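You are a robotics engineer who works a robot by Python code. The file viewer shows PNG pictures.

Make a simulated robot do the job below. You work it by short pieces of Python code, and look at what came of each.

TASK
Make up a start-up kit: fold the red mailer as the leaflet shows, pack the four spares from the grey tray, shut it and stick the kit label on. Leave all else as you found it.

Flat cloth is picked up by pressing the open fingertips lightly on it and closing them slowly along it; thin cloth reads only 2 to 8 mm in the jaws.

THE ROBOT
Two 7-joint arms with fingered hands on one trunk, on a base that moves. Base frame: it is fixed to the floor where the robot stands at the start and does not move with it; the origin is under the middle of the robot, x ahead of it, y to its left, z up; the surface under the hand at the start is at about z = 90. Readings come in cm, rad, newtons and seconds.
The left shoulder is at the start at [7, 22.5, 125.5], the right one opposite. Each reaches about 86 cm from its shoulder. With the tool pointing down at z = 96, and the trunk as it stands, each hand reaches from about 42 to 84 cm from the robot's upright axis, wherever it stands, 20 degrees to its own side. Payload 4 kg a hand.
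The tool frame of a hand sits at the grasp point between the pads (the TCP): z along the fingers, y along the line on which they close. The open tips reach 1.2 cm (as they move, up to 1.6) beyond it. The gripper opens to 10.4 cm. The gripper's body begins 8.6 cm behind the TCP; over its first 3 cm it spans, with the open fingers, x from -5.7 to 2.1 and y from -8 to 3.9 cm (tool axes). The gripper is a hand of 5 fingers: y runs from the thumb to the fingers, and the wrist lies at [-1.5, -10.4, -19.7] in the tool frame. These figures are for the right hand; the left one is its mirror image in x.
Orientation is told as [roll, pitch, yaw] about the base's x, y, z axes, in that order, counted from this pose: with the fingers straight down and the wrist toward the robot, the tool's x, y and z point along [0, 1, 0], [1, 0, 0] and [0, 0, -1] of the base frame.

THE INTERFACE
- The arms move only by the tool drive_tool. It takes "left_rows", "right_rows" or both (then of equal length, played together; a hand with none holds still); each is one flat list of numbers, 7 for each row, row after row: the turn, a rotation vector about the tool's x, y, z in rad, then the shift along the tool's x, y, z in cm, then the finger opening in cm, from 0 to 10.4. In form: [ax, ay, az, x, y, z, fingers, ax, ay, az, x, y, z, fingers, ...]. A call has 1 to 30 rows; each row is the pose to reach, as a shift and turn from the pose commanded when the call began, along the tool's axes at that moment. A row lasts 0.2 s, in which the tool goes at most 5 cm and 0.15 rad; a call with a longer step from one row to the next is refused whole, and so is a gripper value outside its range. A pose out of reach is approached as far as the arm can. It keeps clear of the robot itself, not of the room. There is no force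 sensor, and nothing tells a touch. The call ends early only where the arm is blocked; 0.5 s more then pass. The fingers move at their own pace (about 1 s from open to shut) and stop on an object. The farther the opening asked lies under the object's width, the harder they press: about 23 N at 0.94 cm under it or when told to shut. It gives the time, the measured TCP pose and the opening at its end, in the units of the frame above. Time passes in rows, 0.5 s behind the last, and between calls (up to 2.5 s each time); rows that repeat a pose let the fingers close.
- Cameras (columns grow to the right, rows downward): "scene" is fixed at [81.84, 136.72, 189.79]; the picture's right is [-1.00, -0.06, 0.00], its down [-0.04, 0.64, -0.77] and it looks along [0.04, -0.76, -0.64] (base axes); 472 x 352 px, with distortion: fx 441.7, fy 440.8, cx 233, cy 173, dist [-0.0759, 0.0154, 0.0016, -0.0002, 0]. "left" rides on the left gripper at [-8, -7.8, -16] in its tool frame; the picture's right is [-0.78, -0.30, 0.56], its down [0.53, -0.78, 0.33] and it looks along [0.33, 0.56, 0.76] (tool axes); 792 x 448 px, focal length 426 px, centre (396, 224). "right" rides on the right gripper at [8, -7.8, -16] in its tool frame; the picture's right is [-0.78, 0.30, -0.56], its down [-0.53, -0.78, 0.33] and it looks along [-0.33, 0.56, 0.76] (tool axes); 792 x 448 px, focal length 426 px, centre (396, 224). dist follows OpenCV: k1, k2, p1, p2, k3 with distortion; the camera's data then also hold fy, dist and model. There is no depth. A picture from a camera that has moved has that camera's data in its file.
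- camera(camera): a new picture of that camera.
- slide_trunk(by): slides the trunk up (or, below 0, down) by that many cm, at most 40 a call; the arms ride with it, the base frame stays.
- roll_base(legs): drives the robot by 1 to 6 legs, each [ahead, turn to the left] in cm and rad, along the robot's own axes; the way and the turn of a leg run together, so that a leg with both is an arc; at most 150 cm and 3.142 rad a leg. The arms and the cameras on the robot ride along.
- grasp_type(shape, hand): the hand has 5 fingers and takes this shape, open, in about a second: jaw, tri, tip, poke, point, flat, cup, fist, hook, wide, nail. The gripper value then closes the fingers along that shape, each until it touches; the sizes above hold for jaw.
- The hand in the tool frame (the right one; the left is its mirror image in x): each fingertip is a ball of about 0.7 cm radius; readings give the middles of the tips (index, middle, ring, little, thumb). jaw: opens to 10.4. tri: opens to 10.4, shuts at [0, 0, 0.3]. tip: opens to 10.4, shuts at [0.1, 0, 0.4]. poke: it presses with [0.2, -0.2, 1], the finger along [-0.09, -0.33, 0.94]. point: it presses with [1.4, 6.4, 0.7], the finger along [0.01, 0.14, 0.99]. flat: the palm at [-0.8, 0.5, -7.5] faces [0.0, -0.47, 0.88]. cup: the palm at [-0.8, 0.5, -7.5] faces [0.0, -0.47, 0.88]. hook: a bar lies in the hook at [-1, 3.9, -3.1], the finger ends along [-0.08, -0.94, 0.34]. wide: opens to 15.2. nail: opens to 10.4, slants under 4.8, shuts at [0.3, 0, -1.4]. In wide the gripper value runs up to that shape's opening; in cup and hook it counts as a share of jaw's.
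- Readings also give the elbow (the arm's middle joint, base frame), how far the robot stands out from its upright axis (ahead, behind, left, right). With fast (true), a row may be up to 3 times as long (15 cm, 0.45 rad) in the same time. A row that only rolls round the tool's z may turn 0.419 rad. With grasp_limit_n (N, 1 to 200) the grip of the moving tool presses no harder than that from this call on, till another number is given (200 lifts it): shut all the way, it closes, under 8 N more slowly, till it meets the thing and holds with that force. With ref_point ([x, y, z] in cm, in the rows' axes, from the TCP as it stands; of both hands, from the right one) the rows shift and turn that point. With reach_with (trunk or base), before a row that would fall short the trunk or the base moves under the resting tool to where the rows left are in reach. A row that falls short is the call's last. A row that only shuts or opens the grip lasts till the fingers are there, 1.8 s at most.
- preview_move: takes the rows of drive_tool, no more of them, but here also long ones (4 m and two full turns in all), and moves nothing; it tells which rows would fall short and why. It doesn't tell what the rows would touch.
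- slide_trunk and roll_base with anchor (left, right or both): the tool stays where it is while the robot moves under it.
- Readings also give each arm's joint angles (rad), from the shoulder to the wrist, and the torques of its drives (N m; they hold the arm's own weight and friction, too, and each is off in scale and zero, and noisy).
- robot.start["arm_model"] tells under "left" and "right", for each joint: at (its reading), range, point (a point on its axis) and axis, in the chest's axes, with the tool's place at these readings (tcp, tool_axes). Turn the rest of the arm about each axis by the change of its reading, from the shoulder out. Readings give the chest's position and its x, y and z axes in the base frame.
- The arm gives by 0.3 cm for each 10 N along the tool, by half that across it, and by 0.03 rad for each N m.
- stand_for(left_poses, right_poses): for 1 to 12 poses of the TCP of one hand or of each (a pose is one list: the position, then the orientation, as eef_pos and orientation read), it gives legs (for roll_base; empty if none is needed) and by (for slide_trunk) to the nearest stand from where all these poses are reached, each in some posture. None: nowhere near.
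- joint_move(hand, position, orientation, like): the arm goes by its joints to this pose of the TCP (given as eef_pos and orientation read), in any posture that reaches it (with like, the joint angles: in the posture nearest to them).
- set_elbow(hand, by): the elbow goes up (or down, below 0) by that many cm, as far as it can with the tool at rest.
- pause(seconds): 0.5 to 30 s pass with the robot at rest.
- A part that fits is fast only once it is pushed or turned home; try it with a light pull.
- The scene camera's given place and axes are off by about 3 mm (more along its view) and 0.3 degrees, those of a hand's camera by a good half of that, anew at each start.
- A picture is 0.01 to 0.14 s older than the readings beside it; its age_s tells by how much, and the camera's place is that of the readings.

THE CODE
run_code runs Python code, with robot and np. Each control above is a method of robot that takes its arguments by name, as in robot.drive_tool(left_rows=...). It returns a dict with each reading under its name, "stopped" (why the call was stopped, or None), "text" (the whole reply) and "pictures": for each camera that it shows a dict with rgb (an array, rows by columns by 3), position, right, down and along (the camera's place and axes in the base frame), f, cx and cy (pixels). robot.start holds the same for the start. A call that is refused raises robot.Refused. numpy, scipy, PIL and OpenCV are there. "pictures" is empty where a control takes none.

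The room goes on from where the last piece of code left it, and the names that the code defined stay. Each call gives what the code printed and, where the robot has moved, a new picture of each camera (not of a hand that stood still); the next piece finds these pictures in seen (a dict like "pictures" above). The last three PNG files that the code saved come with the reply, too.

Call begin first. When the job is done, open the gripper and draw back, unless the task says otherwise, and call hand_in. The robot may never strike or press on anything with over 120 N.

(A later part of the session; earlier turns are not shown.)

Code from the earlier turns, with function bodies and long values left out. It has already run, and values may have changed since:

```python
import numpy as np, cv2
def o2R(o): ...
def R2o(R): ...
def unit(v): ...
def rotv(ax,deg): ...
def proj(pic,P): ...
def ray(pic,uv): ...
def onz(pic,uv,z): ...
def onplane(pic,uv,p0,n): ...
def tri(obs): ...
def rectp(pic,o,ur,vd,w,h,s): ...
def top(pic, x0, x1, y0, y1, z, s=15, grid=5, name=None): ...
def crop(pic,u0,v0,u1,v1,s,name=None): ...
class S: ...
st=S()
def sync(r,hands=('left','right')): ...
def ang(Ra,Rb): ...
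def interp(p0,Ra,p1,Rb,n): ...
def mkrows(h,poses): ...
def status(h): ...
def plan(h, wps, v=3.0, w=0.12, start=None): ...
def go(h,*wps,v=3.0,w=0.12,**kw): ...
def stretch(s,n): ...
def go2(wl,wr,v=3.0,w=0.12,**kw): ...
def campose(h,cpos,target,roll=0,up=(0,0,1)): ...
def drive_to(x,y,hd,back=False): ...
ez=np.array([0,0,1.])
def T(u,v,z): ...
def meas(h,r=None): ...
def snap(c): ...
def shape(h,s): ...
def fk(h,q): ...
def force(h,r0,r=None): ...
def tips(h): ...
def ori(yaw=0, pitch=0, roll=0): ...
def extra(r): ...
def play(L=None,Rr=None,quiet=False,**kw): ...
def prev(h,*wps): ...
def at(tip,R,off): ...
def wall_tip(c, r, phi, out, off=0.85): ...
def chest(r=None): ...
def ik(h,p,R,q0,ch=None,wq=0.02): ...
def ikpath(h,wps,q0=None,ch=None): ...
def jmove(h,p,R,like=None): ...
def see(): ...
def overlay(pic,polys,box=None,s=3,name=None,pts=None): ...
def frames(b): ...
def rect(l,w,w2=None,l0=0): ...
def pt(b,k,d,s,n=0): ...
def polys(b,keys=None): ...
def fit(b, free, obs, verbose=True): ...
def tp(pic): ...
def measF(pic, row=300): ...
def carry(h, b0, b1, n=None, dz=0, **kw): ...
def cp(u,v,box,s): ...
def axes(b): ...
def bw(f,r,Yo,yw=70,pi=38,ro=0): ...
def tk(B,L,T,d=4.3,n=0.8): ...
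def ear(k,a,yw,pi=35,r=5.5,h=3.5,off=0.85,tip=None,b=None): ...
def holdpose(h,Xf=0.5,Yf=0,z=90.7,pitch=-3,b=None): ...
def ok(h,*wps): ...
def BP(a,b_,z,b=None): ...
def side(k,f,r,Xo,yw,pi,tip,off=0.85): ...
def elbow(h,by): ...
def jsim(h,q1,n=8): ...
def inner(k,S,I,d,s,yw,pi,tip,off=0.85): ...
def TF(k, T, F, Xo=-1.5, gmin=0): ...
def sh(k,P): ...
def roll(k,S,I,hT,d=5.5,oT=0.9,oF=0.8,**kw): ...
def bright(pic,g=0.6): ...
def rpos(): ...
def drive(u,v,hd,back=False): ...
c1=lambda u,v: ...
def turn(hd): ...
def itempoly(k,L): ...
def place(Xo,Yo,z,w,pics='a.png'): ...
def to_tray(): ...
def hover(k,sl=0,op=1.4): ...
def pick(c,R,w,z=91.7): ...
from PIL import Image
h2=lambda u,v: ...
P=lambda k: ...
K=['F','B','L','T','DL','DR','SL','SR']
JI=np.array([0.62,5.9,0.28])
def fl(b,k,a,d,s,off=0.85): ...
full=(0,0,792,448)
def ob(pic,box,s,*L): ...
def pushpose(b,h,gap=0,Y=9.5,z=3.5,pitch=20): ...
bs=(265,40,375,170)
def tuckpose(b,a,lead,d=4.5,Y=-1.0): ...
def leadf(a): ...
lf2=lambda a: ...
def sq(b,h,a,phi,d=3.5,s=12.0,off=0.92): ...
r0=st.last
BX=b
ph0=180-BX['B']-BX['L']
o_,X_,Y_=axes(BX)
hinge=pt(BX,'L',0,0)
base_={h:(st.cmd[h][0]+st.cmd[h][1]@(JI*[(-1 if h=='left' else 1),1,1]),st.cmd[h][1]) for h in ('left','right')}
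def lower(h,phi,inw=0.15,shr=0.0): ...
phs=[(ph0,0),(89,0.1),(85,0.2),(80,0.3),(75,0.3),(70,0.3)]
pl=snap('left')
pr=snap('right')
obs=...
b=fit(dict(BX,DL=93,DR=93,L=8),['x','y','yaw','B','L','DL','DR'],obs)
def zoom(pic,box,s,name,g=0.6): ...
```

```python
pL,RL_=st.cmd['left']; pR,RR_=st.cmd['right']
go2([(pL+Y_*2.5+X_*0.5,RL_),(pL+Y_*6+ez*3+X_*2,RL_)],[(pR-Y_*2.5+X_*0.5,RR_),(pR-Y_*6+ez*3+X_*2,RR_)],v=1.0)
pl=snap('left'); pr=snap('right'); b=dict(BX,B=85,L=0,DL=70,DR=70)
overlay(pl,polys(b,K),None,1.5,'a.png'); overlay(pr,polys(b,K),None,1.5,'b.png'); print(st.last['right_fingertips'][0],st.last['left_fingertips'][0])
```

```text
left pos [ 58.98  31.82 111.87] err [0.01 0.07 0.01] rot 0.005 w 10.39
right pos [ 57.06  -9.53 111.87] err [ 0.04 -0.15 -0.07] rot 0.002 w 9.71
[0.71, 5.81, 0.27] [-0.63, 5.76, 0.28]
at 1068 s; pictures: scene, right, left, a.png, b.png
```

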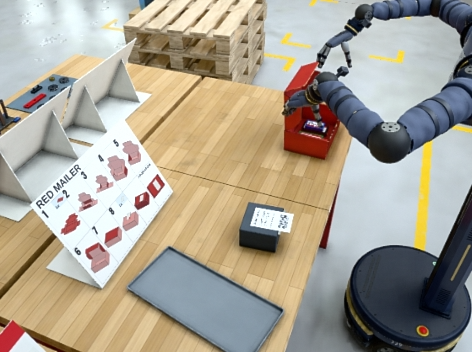

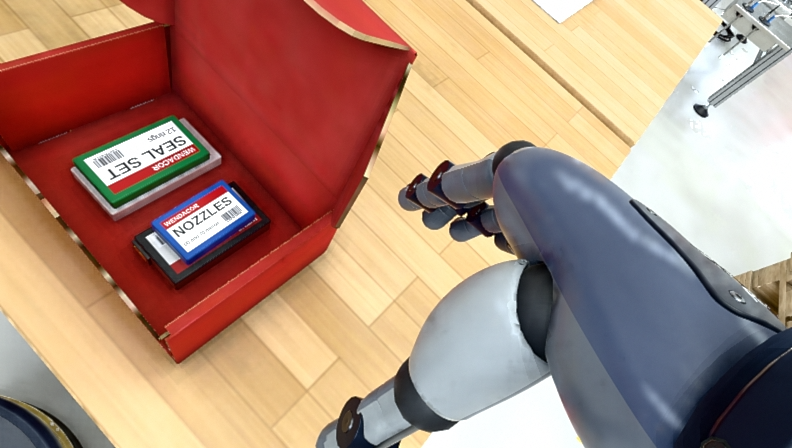

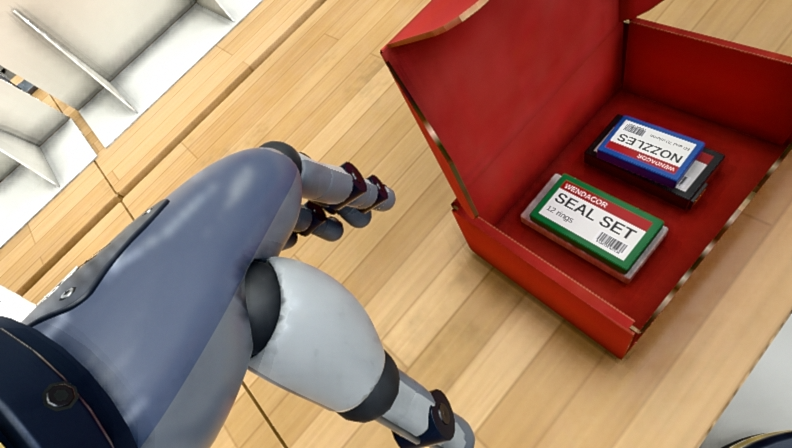

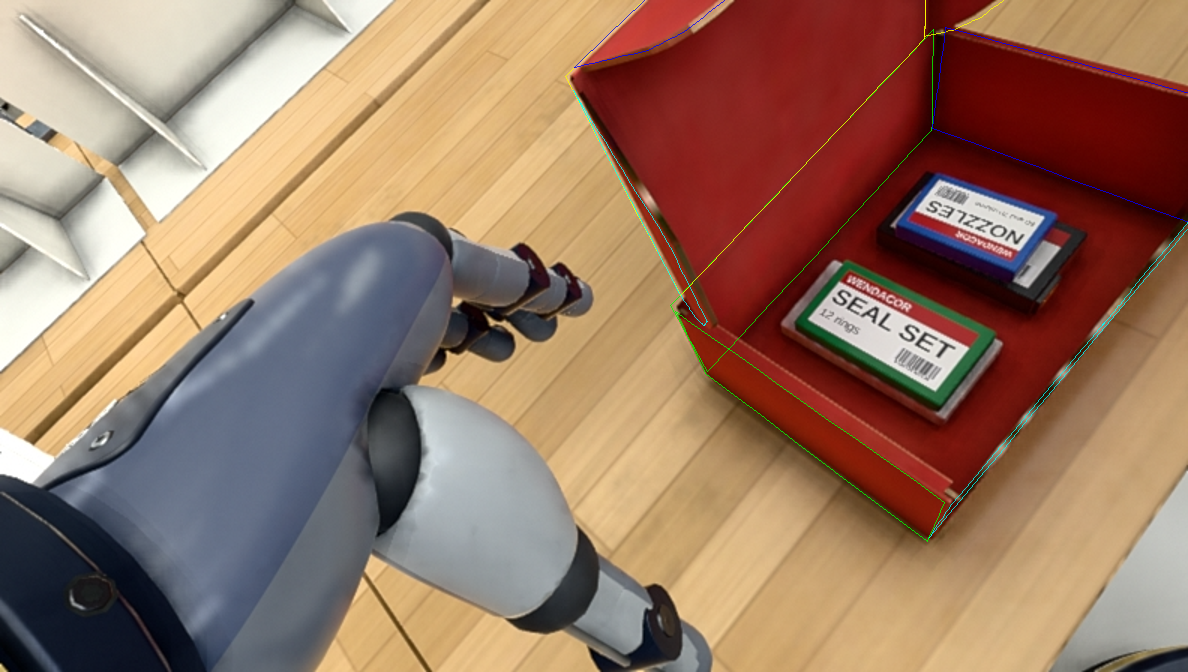

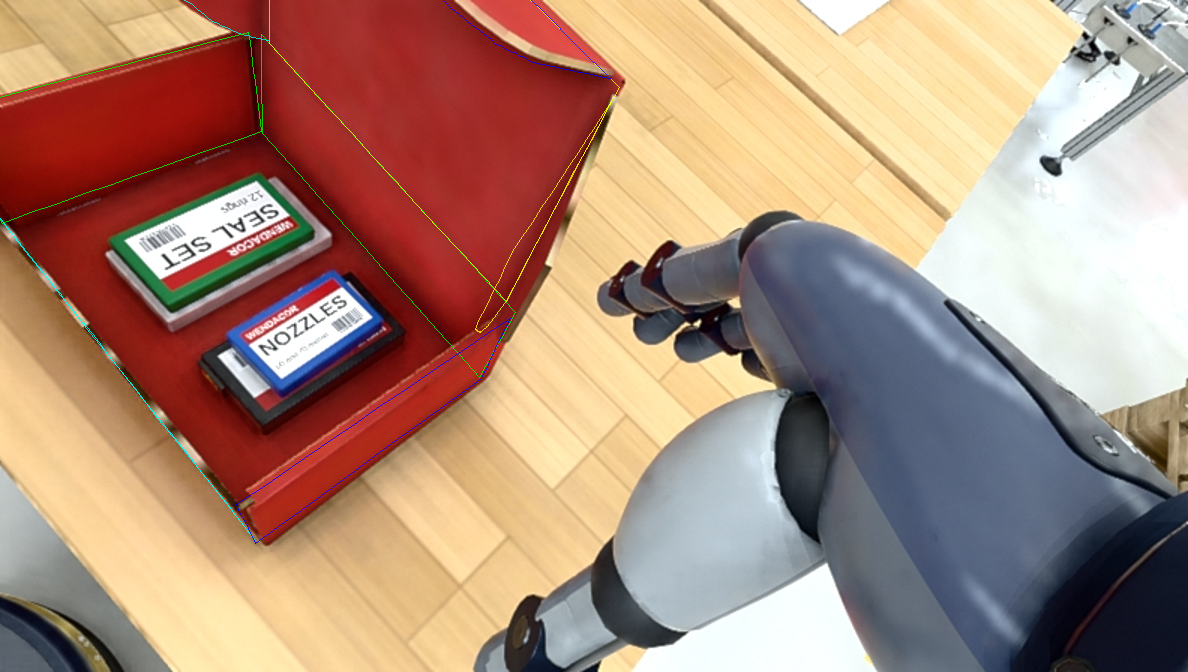

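```python
BX.update(x=59.2,y=11.0,yaw=-2.7,B=85,L=0,DL=70,DR=57); yb=BX['yaw']; o_,X_,Y_=axes(BX)
TI=np.array([0.57,2.95,0.38]); TT=np.array([0.1,-2.75,0.3])   # right-hand index / thumb tips at opening ~4.3
def corner(b,h,phi,a=99,out=0.0,back=0.0,Bw=None,ti=None,tt=None,rollk=0.25):
    sg=1 if h=='left' else -1; m=np.array([-sg,1,1]); Bw=Bw or b['B']
    c=dict(b,B=Bw,L=180-phi-Bw); o,d,s,n=frames(c)['L']
    ti=TI*m if ti is None else ti; tt=TT*m if tt is None else tt
    Tm=fl(c,'DL' if sg>0 else 'DR',a,3.6,11.8,0.97)
    # index on the lid's back: same spacing as in the hand
    D=np.linalg.norm(ti-tt); I0=pt(c,'L',13.0,0,-0.97-back); v=I0-Tm; vy=v@s; rem=D**2-(v@v-vy**2)
    I=Tm+(v-vy*s)-sg*np.sqrt(rem)*s
    e1=unit(I-Tm); z0=-d-sg*rollk*s; e2=unit(z0-(z0@e1)*e1)
    f1=unit(ti-tt); f2=unit(np.array([0,0,1.])-f1[2]*f1)
    R=np.c_[e1,e2,np.cross(e1,e2)]@np.c_[f1,f2,np.cross(f1,f2)].T
    return Tm-R@tt+sg*out*s,R
for h in ('left','right'):
    sg=1 if h=='left' else -1
    p_,R_=corner(BX,h,95,out=5,back=0.5)
    w_=[(p_+ez*7,R_),(p_,R_)]+[corner(BX,h,ph_) for ph_ in (95,75,55,40,28)]
    print(prev(h,*w_)); ikpath(h,w_)
    for p_,R_ in (w_[2],w_[-1]): print([np.round([(p_+R_@v-o_)@X_,(p_+R_@v-o_)@Y_,(p_+R_@v)[2]],1).tolist() for v in (TI*[-sg,1,1],TT*[-sg,1,1],[1.5*sg,-10.4,-19.7],[-8*sg,-7.8,-16],[sg*4.3,2.5,-1.2],[0,-5,-8])])
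```

```text
every row is in reach
[ 1.39  0.84 -1.34  1.72  1.19 -0.91  0.76] 0.0 0.0 elbow [ 39.  61. 132.]
[ 1.25  0.83 -1.36  1.69  1.07 -0.8   0.78] 0.0 0.0 elbow [ 39.  61. 129.]
[ 1.25  0.7  -1.34  1.6   1.19 -0.79  0.55] 0.0 0.0 elbow [ 41.  58. 128.]
[ 0.92  0.81 -1.15  1.95  0.5  -0.72  0.83] 0.0 0.0 elbow [ 36.  61. 122.]
[ 0.43  0.77 -0.91  2.08 -0.21 -0.58  0.93] 0.0 0.0 elbow [ 28.  61. 114.]
[-0.02  0.51 -0.55  2.01 -0.67 -0.21  0.83] 0.0 0.0 elbow [ 17.  55. 107.]
[-0.22  0.19 -0.27  1.85 -0.66  0.27  0.44] 0.0 0.0 elbow [ 10.  46. 104.]
[[10.8, 8.5, 111.5], [6.0, 11.5, 110.7], [0.3, 22.2, 128.4], [-2.0, 12.0, 127.7], [12.7, 13.2, 111.7], [4.2, 15.1, 118.3]]
[[-2.4, 8.5, 105.6], [-3.5, 11.5, 100.9], [-22.0, 22.2, 102.6], [-22.3, 12.0, 100.1], [-1.8, 13.2, 107.5], [-11.2, 15.1, 102.2]]
every row is in reach
[ 1.45  0.88 -1.41  1.59  1.44 -0.83  0.44] 0.0 0.0 elbow [ 30. -31. 134.]
[ 1.3   0.87 -1.41  1.56  1.36 -0.72  0.43] 0.0 0.0 elbow [ 30. -30. 130.]
[ 1.27  0.75 -1.35  1.5   1.46 -0.76  0.22] 0.0 0.0 elbow [ 32. -28. 129.]
[ 0.93  0.91 -1.14  1.87  0.83 -0.55  0.49] 0.0 0.0 elbow [ 25. -31. 124.]
[ 0.32  0.83 -0.69  2.01  0.27 -0.34  0.47] 0.0 0.0 elbow [ 16. -29. 115.]
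[-0.    0.65 -0.47  1.95  0.06 -0.01  0.27] 0.0 0.0 elbow [ 10. -24. 109.]
[-0.11  0.52 -0.39  1.8  -0.02  0.33  0.1 ] 0.0 0.0 elbow [  7. -20. 107.]
[[10.8, -8.5, 111.5], [6.0, -11.5, 110.7], [0.3, -22.2, 128.4], [-2.0, -12.0, 127.7], [12.7, -13.2, 111.7], [4.2, -15.1, 118.3]]
[[-2.4, -8.5, 105.6], [-3.5, -11.5, 100.9], [-22.0, -22.2, 102.6], [-22.3, -12.0, 100.1], [-1.8, -13.2, 107.5], [-11.2, -15.1, 102.2]]
at 1071 s; pictures: scene
```

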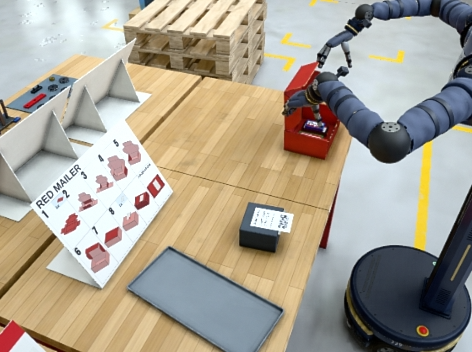

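```python
def corner(b,h,phi,a=99,out=0.0,back=0.0,Bw=None,rollk=0.25,k=0.5,ds=0.0):
    sg=1 if h=='left' else -1; Bw=Bw or b['B']
    c=dict(b,B=Bw,L=180-phi-Bw); o,d,s,n=frames(c)['L']
    ti,tt=TIP[h]
    Tm=fl(c,'DL' if sg>0 else 'DR',a,3.6,11.8+ds,0.97)
    D=np.linalg.norm(ti-tt); I0=pt(c,'L',13.0+ds,0,-0.97-back); v=I0-Tm; vy=v@s; rem=D**2-(v@v-vy**2)
    I=Tm+(v-vy*s)-sg*np.sqrt(rem)*s
    e1=unit(I-Tm); z0=unit(-d*(1-k)-ez*k)-sg*rollk*s; e2=unit(z0-(z0@e1)*e1)
    f1=unit(ti-tt); f2=unit(np.array([0,0,1.])-f1[2]*f1)
    R=np.c_[e1,e2,np.cross(e1,e2)]@np.c_[f1,f2,np.cross(f1,f2)].T
    return Tm-R@tt+sg*out*s,R
go2([(None,None,4.4,6)],[(None,None,4.4,6)])
TIP={h:(np.array(st.last[h+'_fingertips'][0]),np.array(st.last[h+'_fingertips'][4])) for h in ('left','right')}; print(TIP)
W_={}
for h in ('left','right'):
    p_,R_=corner(BX,h,95,out=5,back=0.4)
    W_[h]=[(p_+ez*4+Y_*(2 if h=='left' else -2),R_),(p_,R_)]
    w_=W_[h]+[corner(BX,h,ph_) for ph_ in (95,75,55,40,28)]
    ok(h,*w_); ikpath(h,w_)
go2(W_['left'],W_['right'],v=1.5)
pl=snap('left'); pr=snap('right'); overlay(pl,polys(BX,K),None,1.5,'a.png',pts=tips('left')); overlay(pr,polys(BX,K),None,1.5,'b.png',pts=tips('right'))
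```

```text
left pos [ 58.95  31.81 111.84] err [-0.02  0.06 -0.02] rot 0.004 w 4.42
right pos [ 56.95  -9.54 111.87] err [-0.06 -0.16 -0.07] rot 0.002 w 4.44
{'left': (array([-0.61,  2.89,  0.35]), array([ 0.01, -2.82,  0.29])), 'right': (array([0.56, 2.86, 0.35]), array([ 0.02, -3.02,  0.29]))}
[ 1.34  0.87 -1.35  1.7   1.2  -0.86  0.68] 0.0 0.0 elbow [ 39.  62. 131.]
[ 1.25  0.81 -1.35  1.67  1.09 -0.82  0.73] 0.0 0.0 elbow [ 39.  61. 129.]
[ 1.26  0.69 -1.34  1.61  1.14 -0.82  0.6 ] 0.0 0.0 elbow [ 41.  57. 128.]
[ 0.94  0.83 -1.17  1.92  0.6  -0.66  0.82] 0.0 0.0 elbow [ 36.  61. 123.]
[ 0.47  0.82 -0.89  2.02  0.11 -0.41  0.83] 0.0 0.0 elbow [ 28.  62. 116.]
[ 0.16  0.71 -0.67  1.95 -0.1  -0.08  0.69] 0.0 0.0 elbow [ 22.  60. 111.]
[ 0.04  0.62 -0.58  1.83 -0.16  0.22  0.54] 0.0 0.0 elbow [ 19.  58. 109.]
[ 1.39  0.88 -1.4   1.51  1.56 -0.8   0.2 ] 0.0 0.0 elbow [ 30. -31. 132.]
[ 1.3   0.84 -1.39  1.51  1.47 -0.75  0.24] 0.0 0.0 elbow [ 30. -30. 130.]
[ 1.28  0.73 -1.36  1.48  1.47 -0.78  0.17] 0.0 0.0 elbow [ 33. -27. 129.]
[ 1.04  0.92 -1.25  1.8   1.11 -0.47  0.31] 0.0 0.0 elbow [ 26. -31. 126.]
[ 0.63  0.98 -1.01  1.91  0.81 -0.16  0.25] 0.0 0.0 elbow [ 20. -32. 121.]
[ 0.49  0.99 -1.02  1.85  0.7   0.18  0.14] 0.0 0.0 elbow [ 17. -32. 119.]
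[ 0.46  0.96 -1.09  1.73  0.58  0.46  0.1 ] 0.0 0.0 elbow [ 17. -31. 118.]
left pos [ 68.66  26.28 111.24] err [ 0.09 -0.01 -0.06] rot 0.004 w 4.49
right pos [ 67.18  -4.79 111.09] err [-0.05  0.08 -0.23] rot 0.004 w 4.41
at 1081 s; pictures: scene, right, left, a.png, b.png
```

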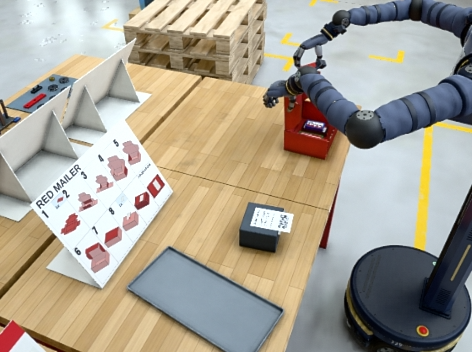

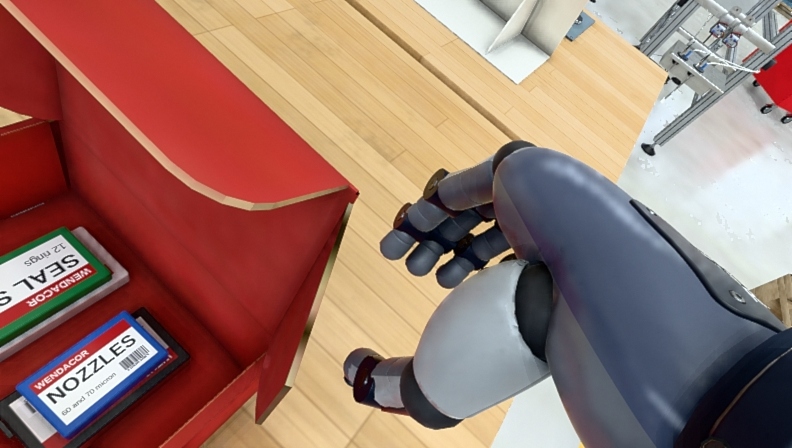

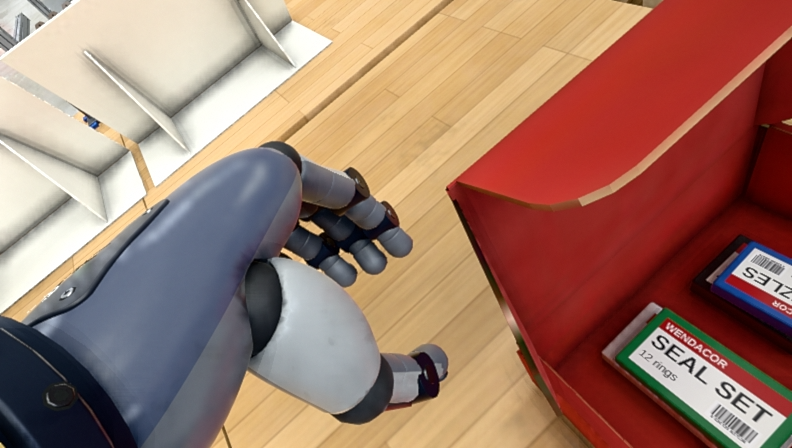

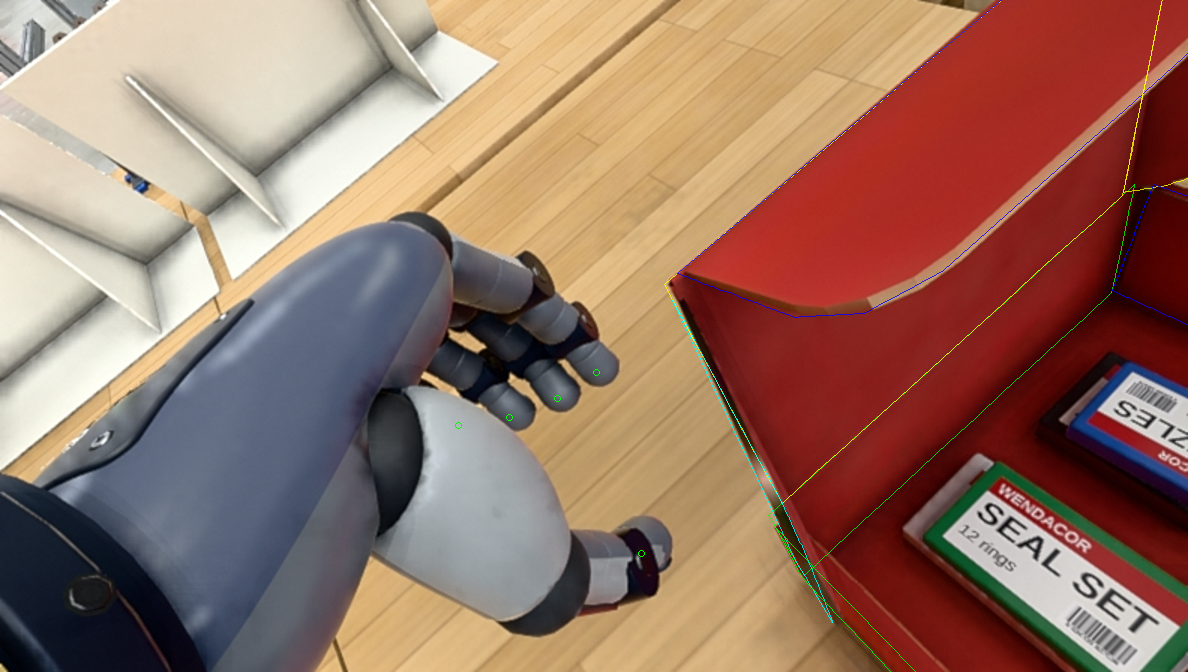

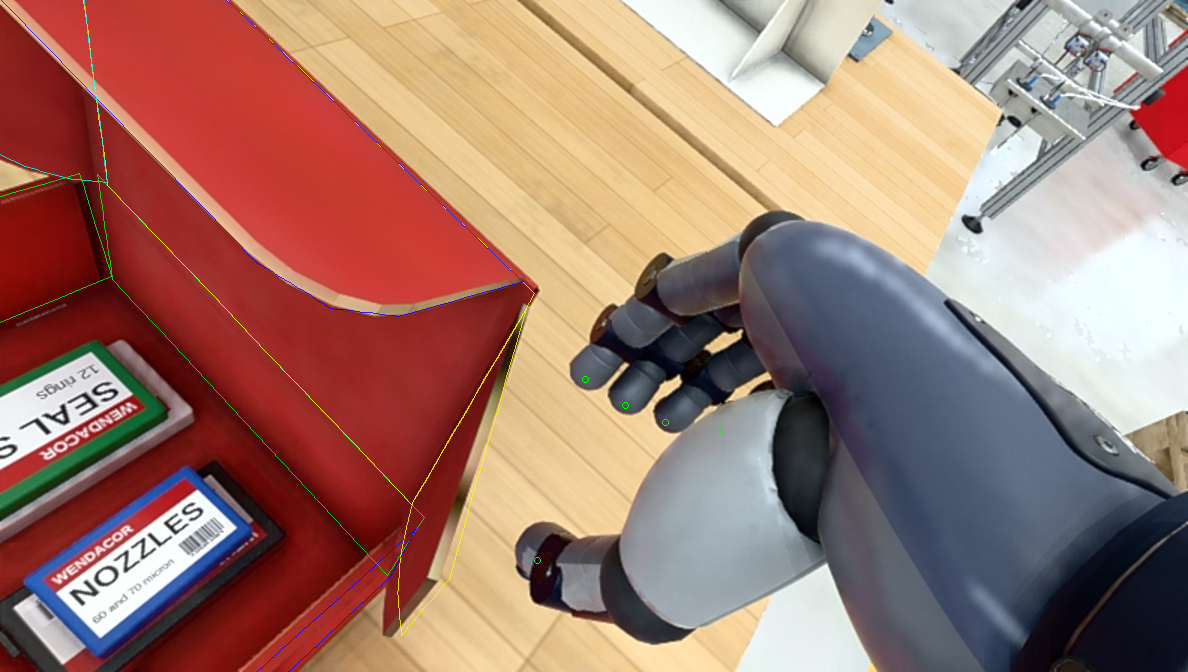

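```python
AA={'left':99,'right':101}
r0=st.last
go2(*[[corner(BX,h,95,a=AA[h],out=o,back=0.4) for o in (3,2,1.2,0.6,0)] for h in ('left','right')],v=0.5)
b=dict(BX,DL=97,DR=97)
pl=snap('left'); pr=snap('right'); overlay(pl,polys(b,K),None,1.5,'a.png',pts=tips('left')); overlay(pr,polys(b,K),None,1.5,'b.png',pts=tips('right')); print(np.round(force('right',r0),1),np.round(force('left',r0),1),st.last['right_fingertips'],st.last['left_fingertips'])
```

```text
left pos [ 68.29  21.34 111.24] err [-0.04  0.05 -0.06] rot 0.005 w 4.50
right pos [ 67.47   0.17 111.21] err [ 0.01 -0.07 -0.11] rot 0.006 w 4.41
[ 1.5 -1.8 -2.2] [-1.2  3.5  0.6] [[0.56, 2.86, 0.35], [-1.14, 2.88, 0.33], [-2.67, 3.0, 0.0], [-4.1, 3.21, -1.18], [-0.15, -3.07, 0.33]] [[-0.61, 2.89, 0.35], [1.04, 2.87, 0.35], [2.86, 3.05, -0.04], [4.16, 3.19, -1.14], [0.04, -2.96, 0.39]]
at 1084 s; pictures: scene, right, left, a.png, b.png
```

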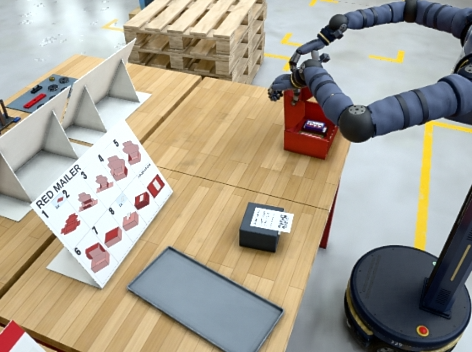

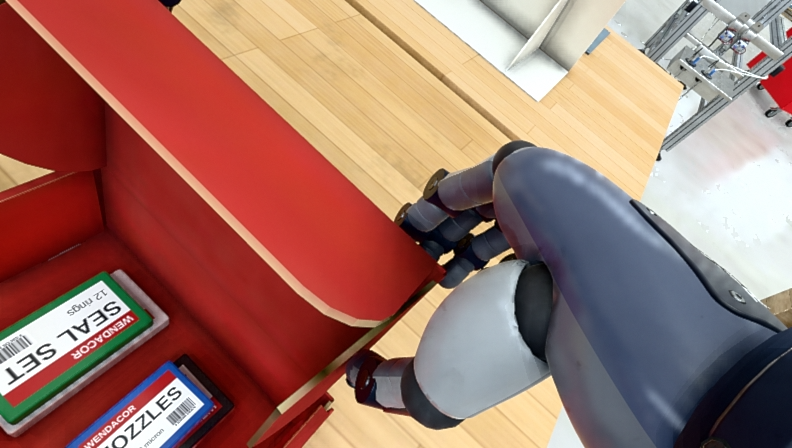

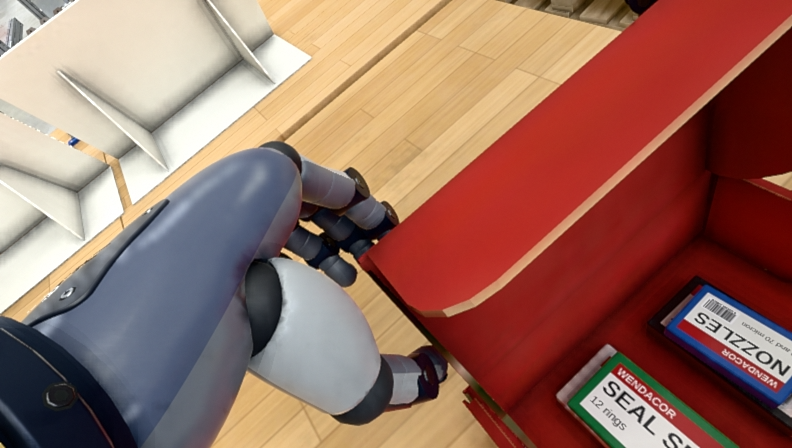

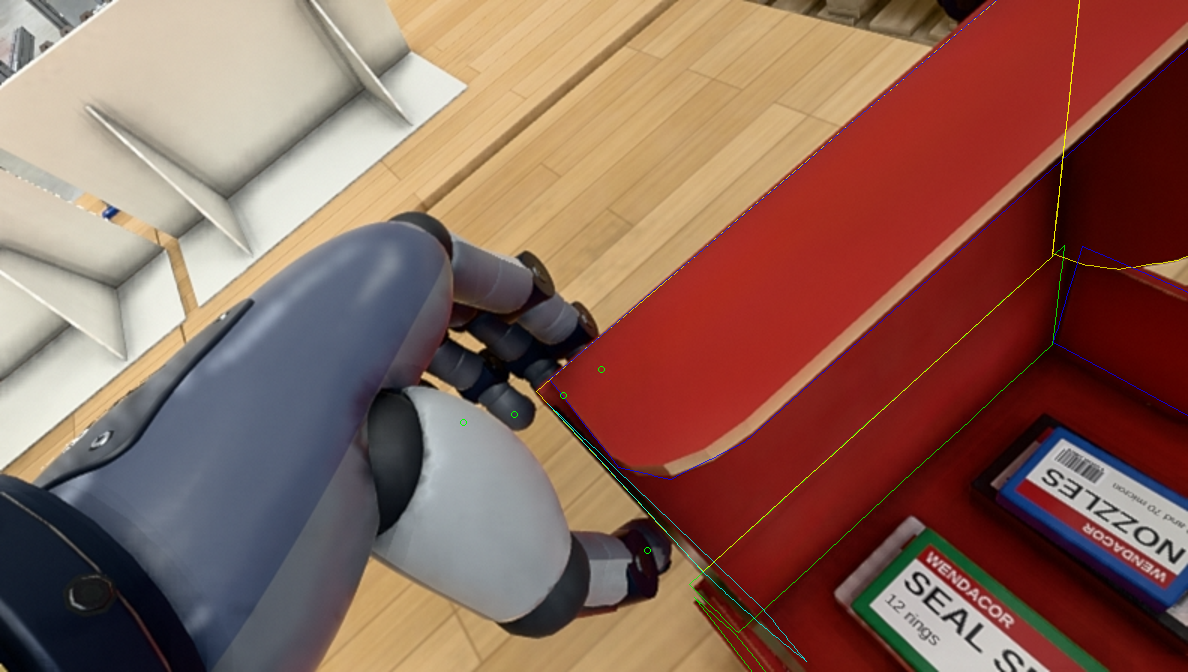

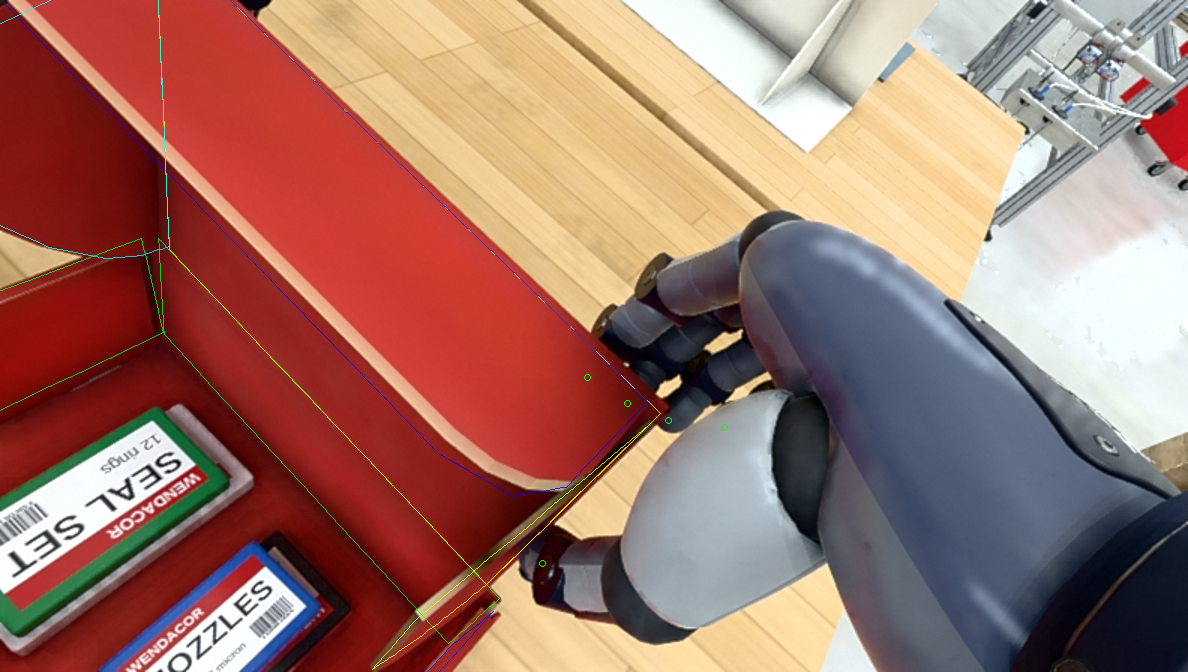

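```python
AA={'left':101,'right':102}
go2(*[[corner(BX,h,ph_,a=AA[h],Bw=bw_) for ph_,bw_ in ((95,85),(91,86.5),(87,88),(83,88.5),(78,89))] for h in ('left','right')],v=0.4)
b=dict(BX,DL=97,DR=97,B=89,L=13)
pl=snap('left'); pr=snap('right'); overlay(pl,polys(b,K),None,1.5,'a.png',pts=tips('left')); overlay(pr,polys(b,K),None,1.5,'b.png',pts=tips('right')); overlay(snap('scene'),polys(b,K),bs,7,'c.png'); print(np.round(force('right',r0),1),np.round(force('left',r0),1),st.last['right_fingertips'],st.last['left_fingertips'])
```

```text
left pos [ 63.89  21.11 110.61] err [-0.01  0.08 -0.11] rot 0.004 w 4.35
right pos [ 63.14   0.75 110.69] err [ 0.09 -0.1  -0.08] rot 0.008 w 4.30
[5.4 0.1 0.1] [1.9 1.7 2.9] [[0.62, 2.96, 0.4], [-1.14, 2.88, 0.33], [-2.67, 3.0, 0.0], [-4.1, 3.21, -1.18], [-0.08, -3.06, 0.44]] [[-0.61, 2.89, 0.35], [1.04, 2.87, 0.35], [2.86, 3.05, -0.04], [4.16, 3.19, -1.14], [0.04, -2.96, 0.39]]
at 1087 s; pictures: scene, right, left, a.png, b.png, c.png
```

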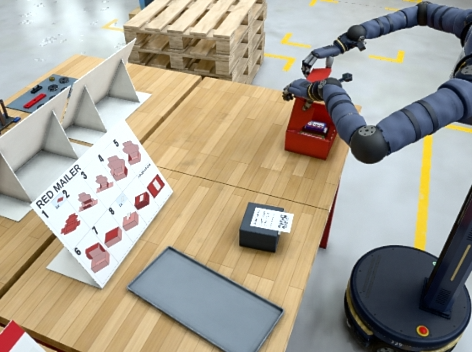

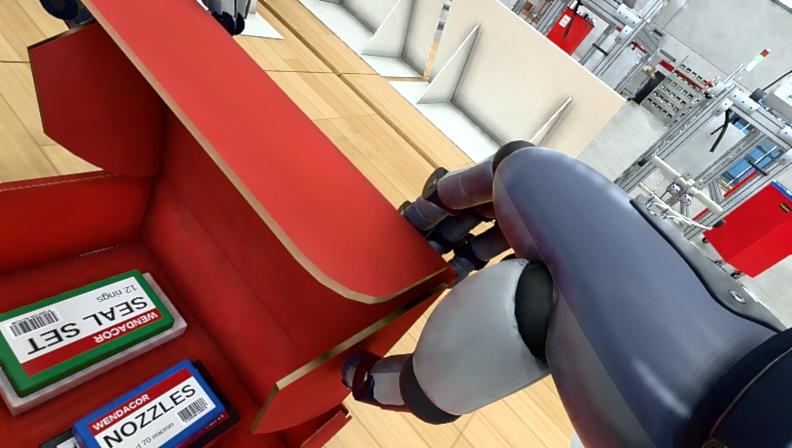

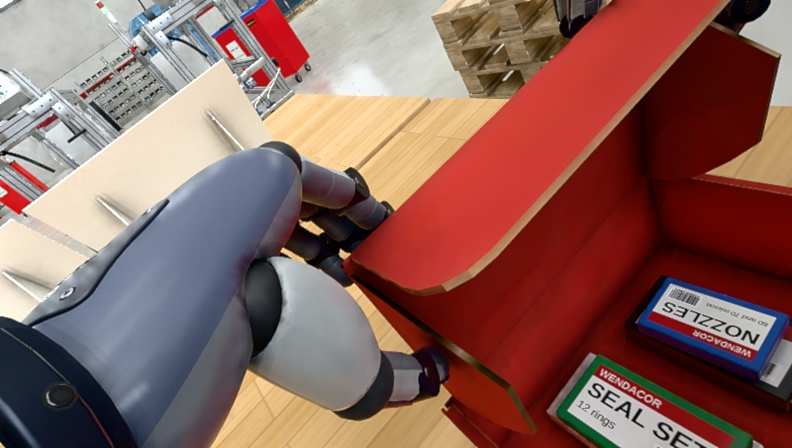

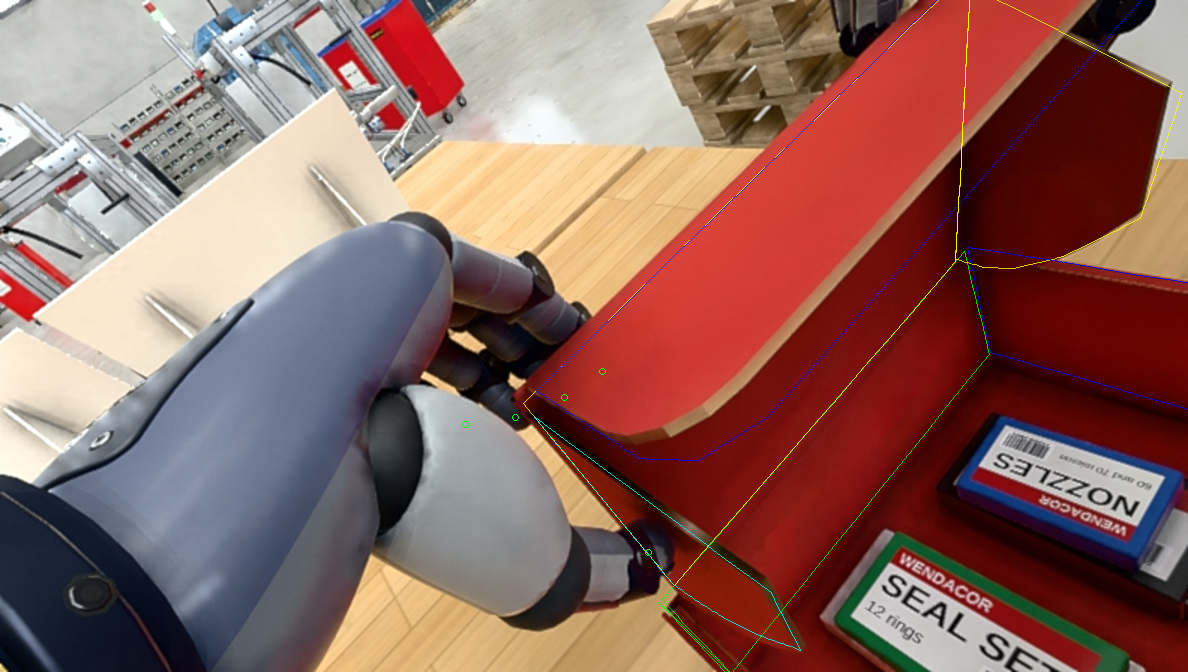

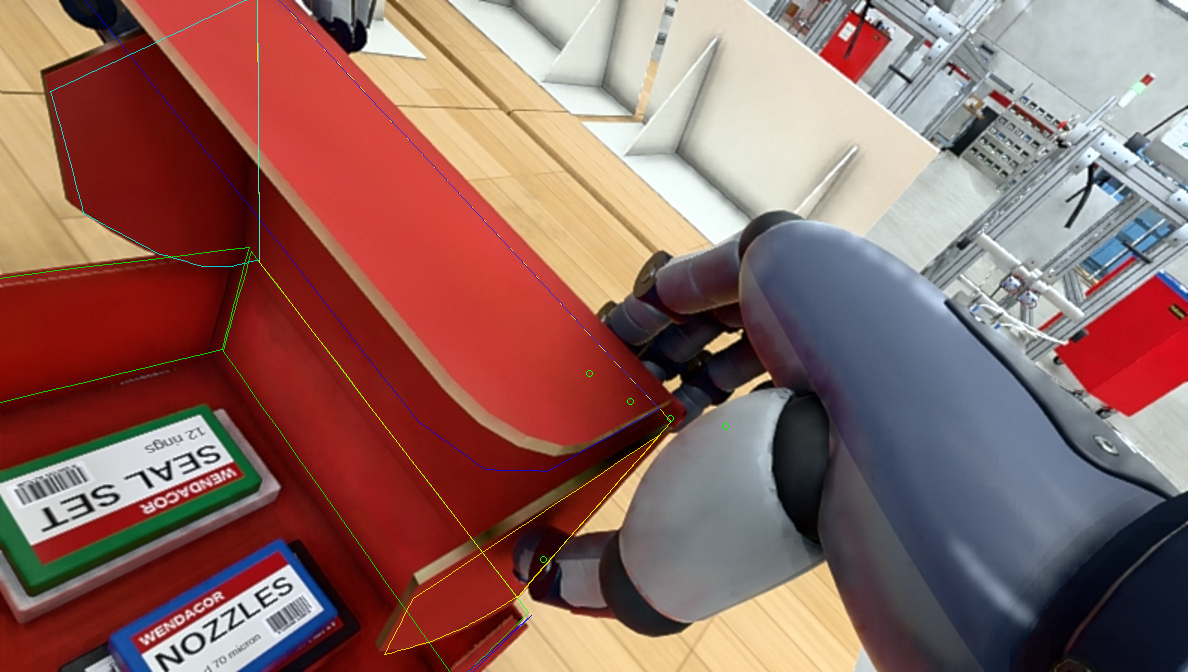

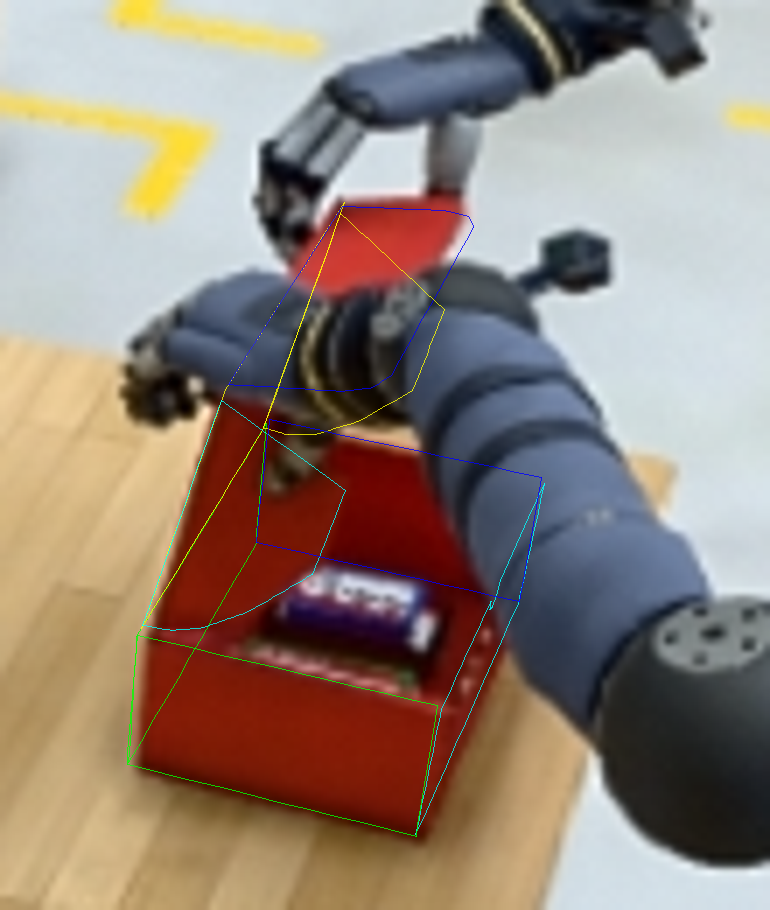

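```python
go2(*[[corner(BX,h,ph_,a=AA[h]-1,Bw=89.5) for ph_ in (74,70,66,62,58)] for h in ('left','right')],v=0.5)
b=dict(BX,DL=97,DR=97,B=89,L=31,T=66)
pl=snap('left'); pr=snap('right'); overlay(pl,polys(b,K),None,1.5,'a.png',pts=tips('left')); overlay(pr,polys(b,K),None,1.5,'b.png',pts=tips('right')); overlay(snap('scene'),polys(b,K),bs,7,'c.png'); print(np.round(force('right',r0),1),np.round(force('left',r0),1),st.last['right_fingertips'],st.last['left_fingertips'])
```

```text
left pos [ 59.97  21.39 108.57] err [-0.02  0.1  -0.08] rot 0.007 w 4.33
right pos [ 59.13   0.95 108.78] err [ 0.02 -0.01  0.05] rot 0.003 w 4.45
[21.1  8.6 -3.6] [14.7 -8.1 -0.5] [[0.56, 2.89, 0.47], [-1.14, 2.88, 0.33], [-2.67, 3.0, 0.0], [-4.1, 3.21, -1.18], [0.01, -3.01, 0.25]] [[-0.61, 2.89, 0.35], [1.04, 2.87, 0.35], [2.86, 3.05, -0.04], [4.16, 3.19, -1.14], [0.04, -2.96, 0.39]]
at 1090 s; pictures: scene, right, left, a.png, b.png, c.png
```

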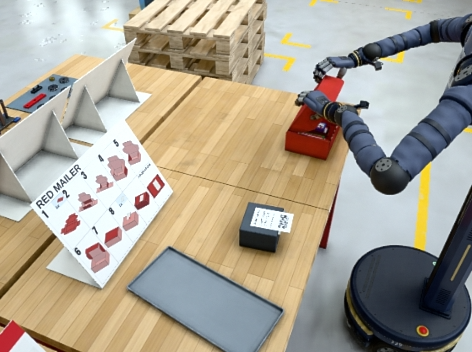

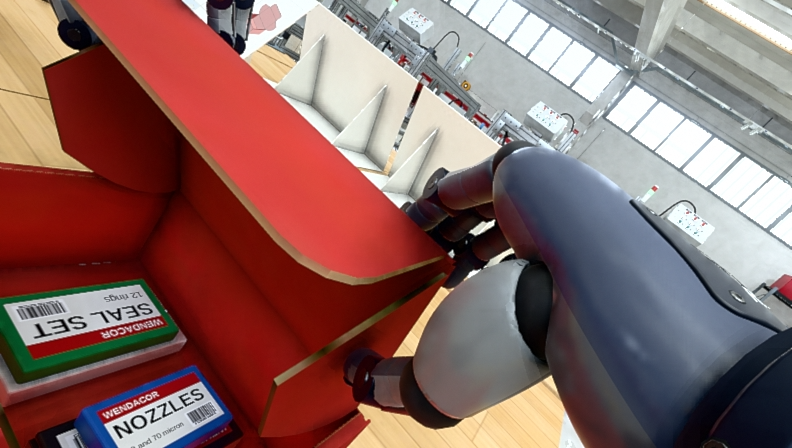

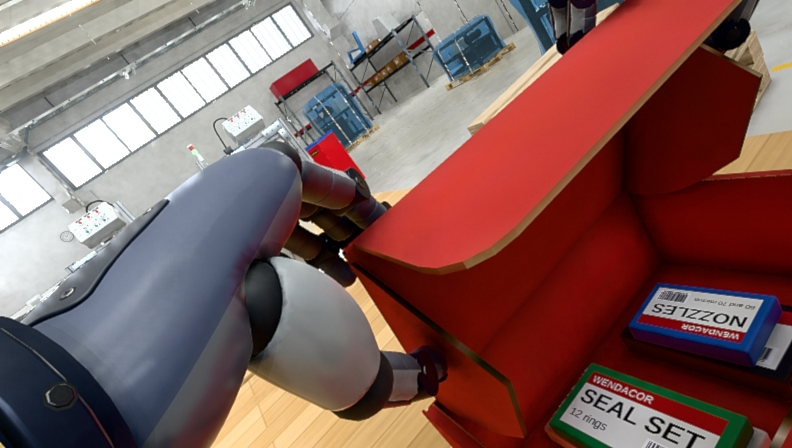

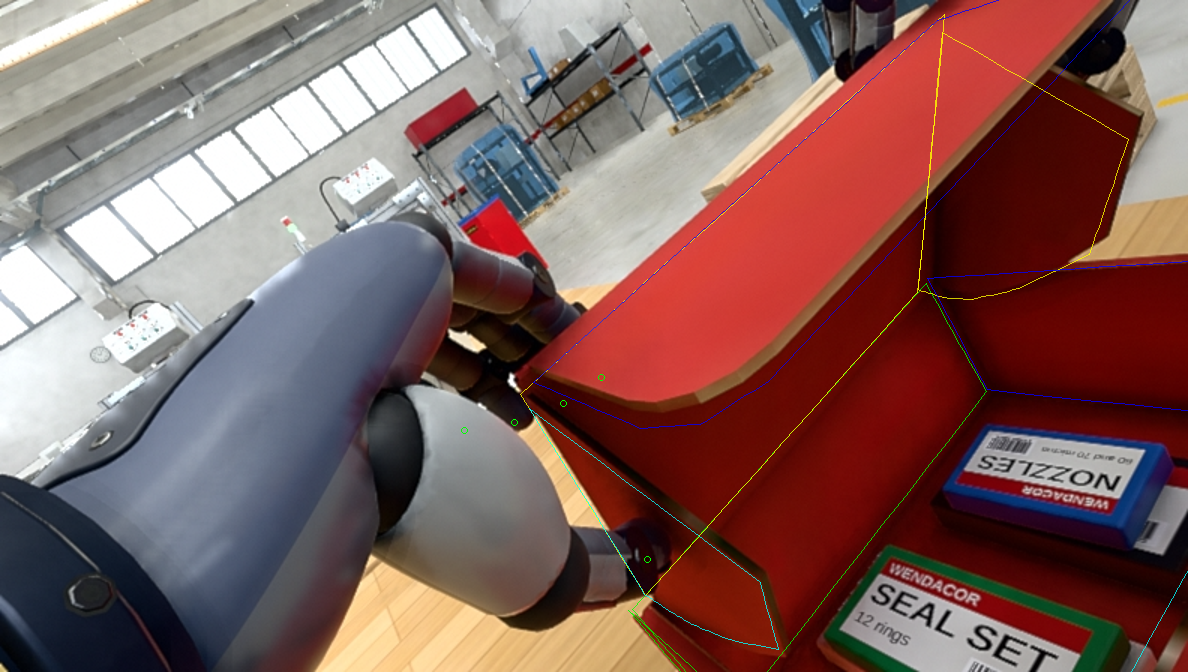

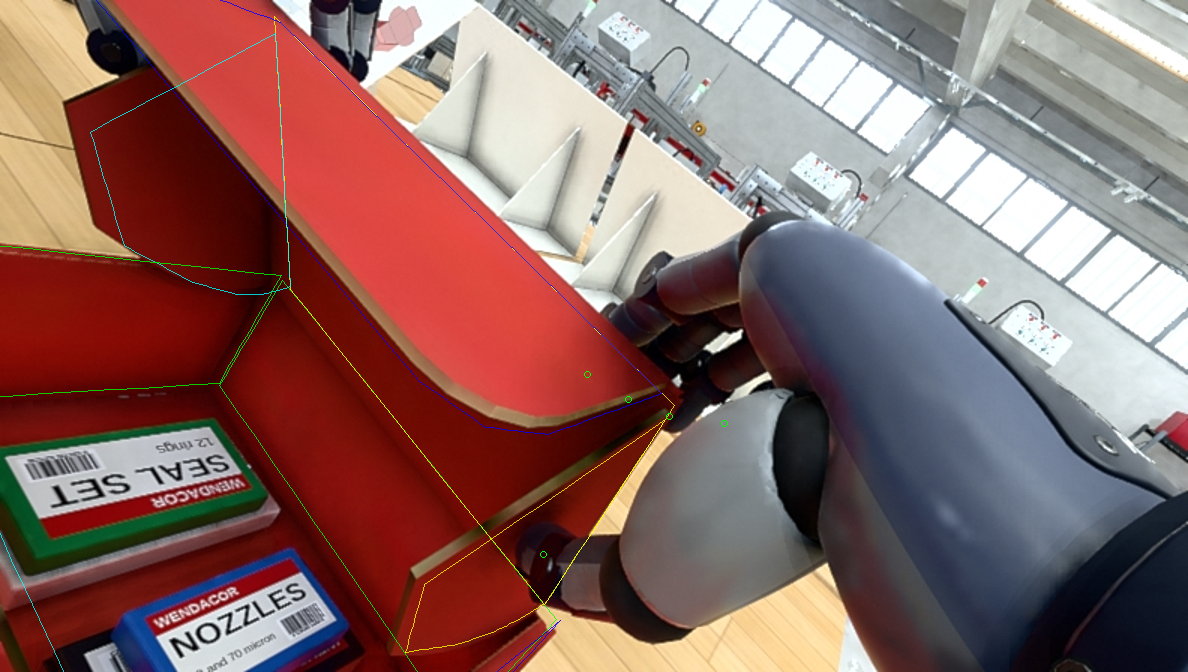

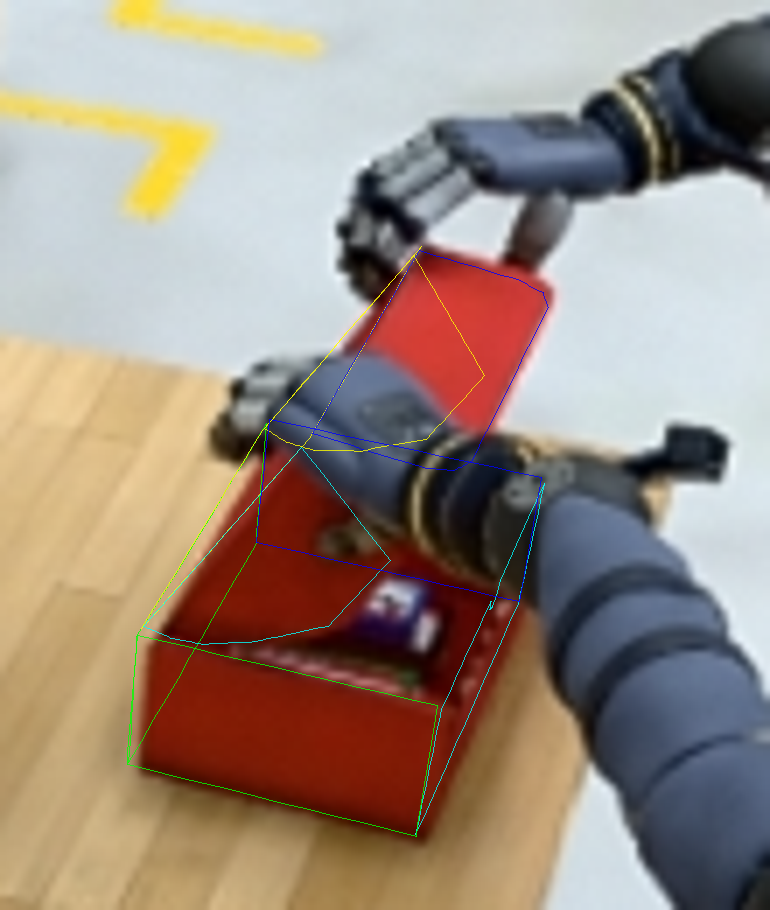

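```python
steps=[(54,59.1,99),(50,59.0,98),(46,58.9,97),(42,58.8,96),(38,58.8,96),(34,58.8,96),(30,58.8,96)]
go2(*[[corner(dict(BX,x=x_),h,ph_,a=a_,Bw=89.5) for ph_,x_,a_ in steps] for h in ('left','right')],v=0.5)
BX['x']=58.7
b=dict(BX,DL=93,DR=93,B=89,L=60,T=66)
pl=snap('left'); pr=snap('right'); overlay(pl,polys(b,K),None,1.5,'a.png',pts=tips('left')); overlay(pr,polys(b,K),None,1.5,'b.png',pts=tips('right')); overlay(snap('scene'),polys(b,K),bs,7,'c.png')
```

```text
left pos [ 55.77  21.74 103.82] err [-0.13  0.03 -0.04] rot 0.002 w 4.34
right pos [ 54.98   0.84 103.92] err [ 0.03  0.01 -0.05] rot 0.006 w 4.40
at 1093 s; pictures: scene, right, left, a.png, b.png, c.png
```

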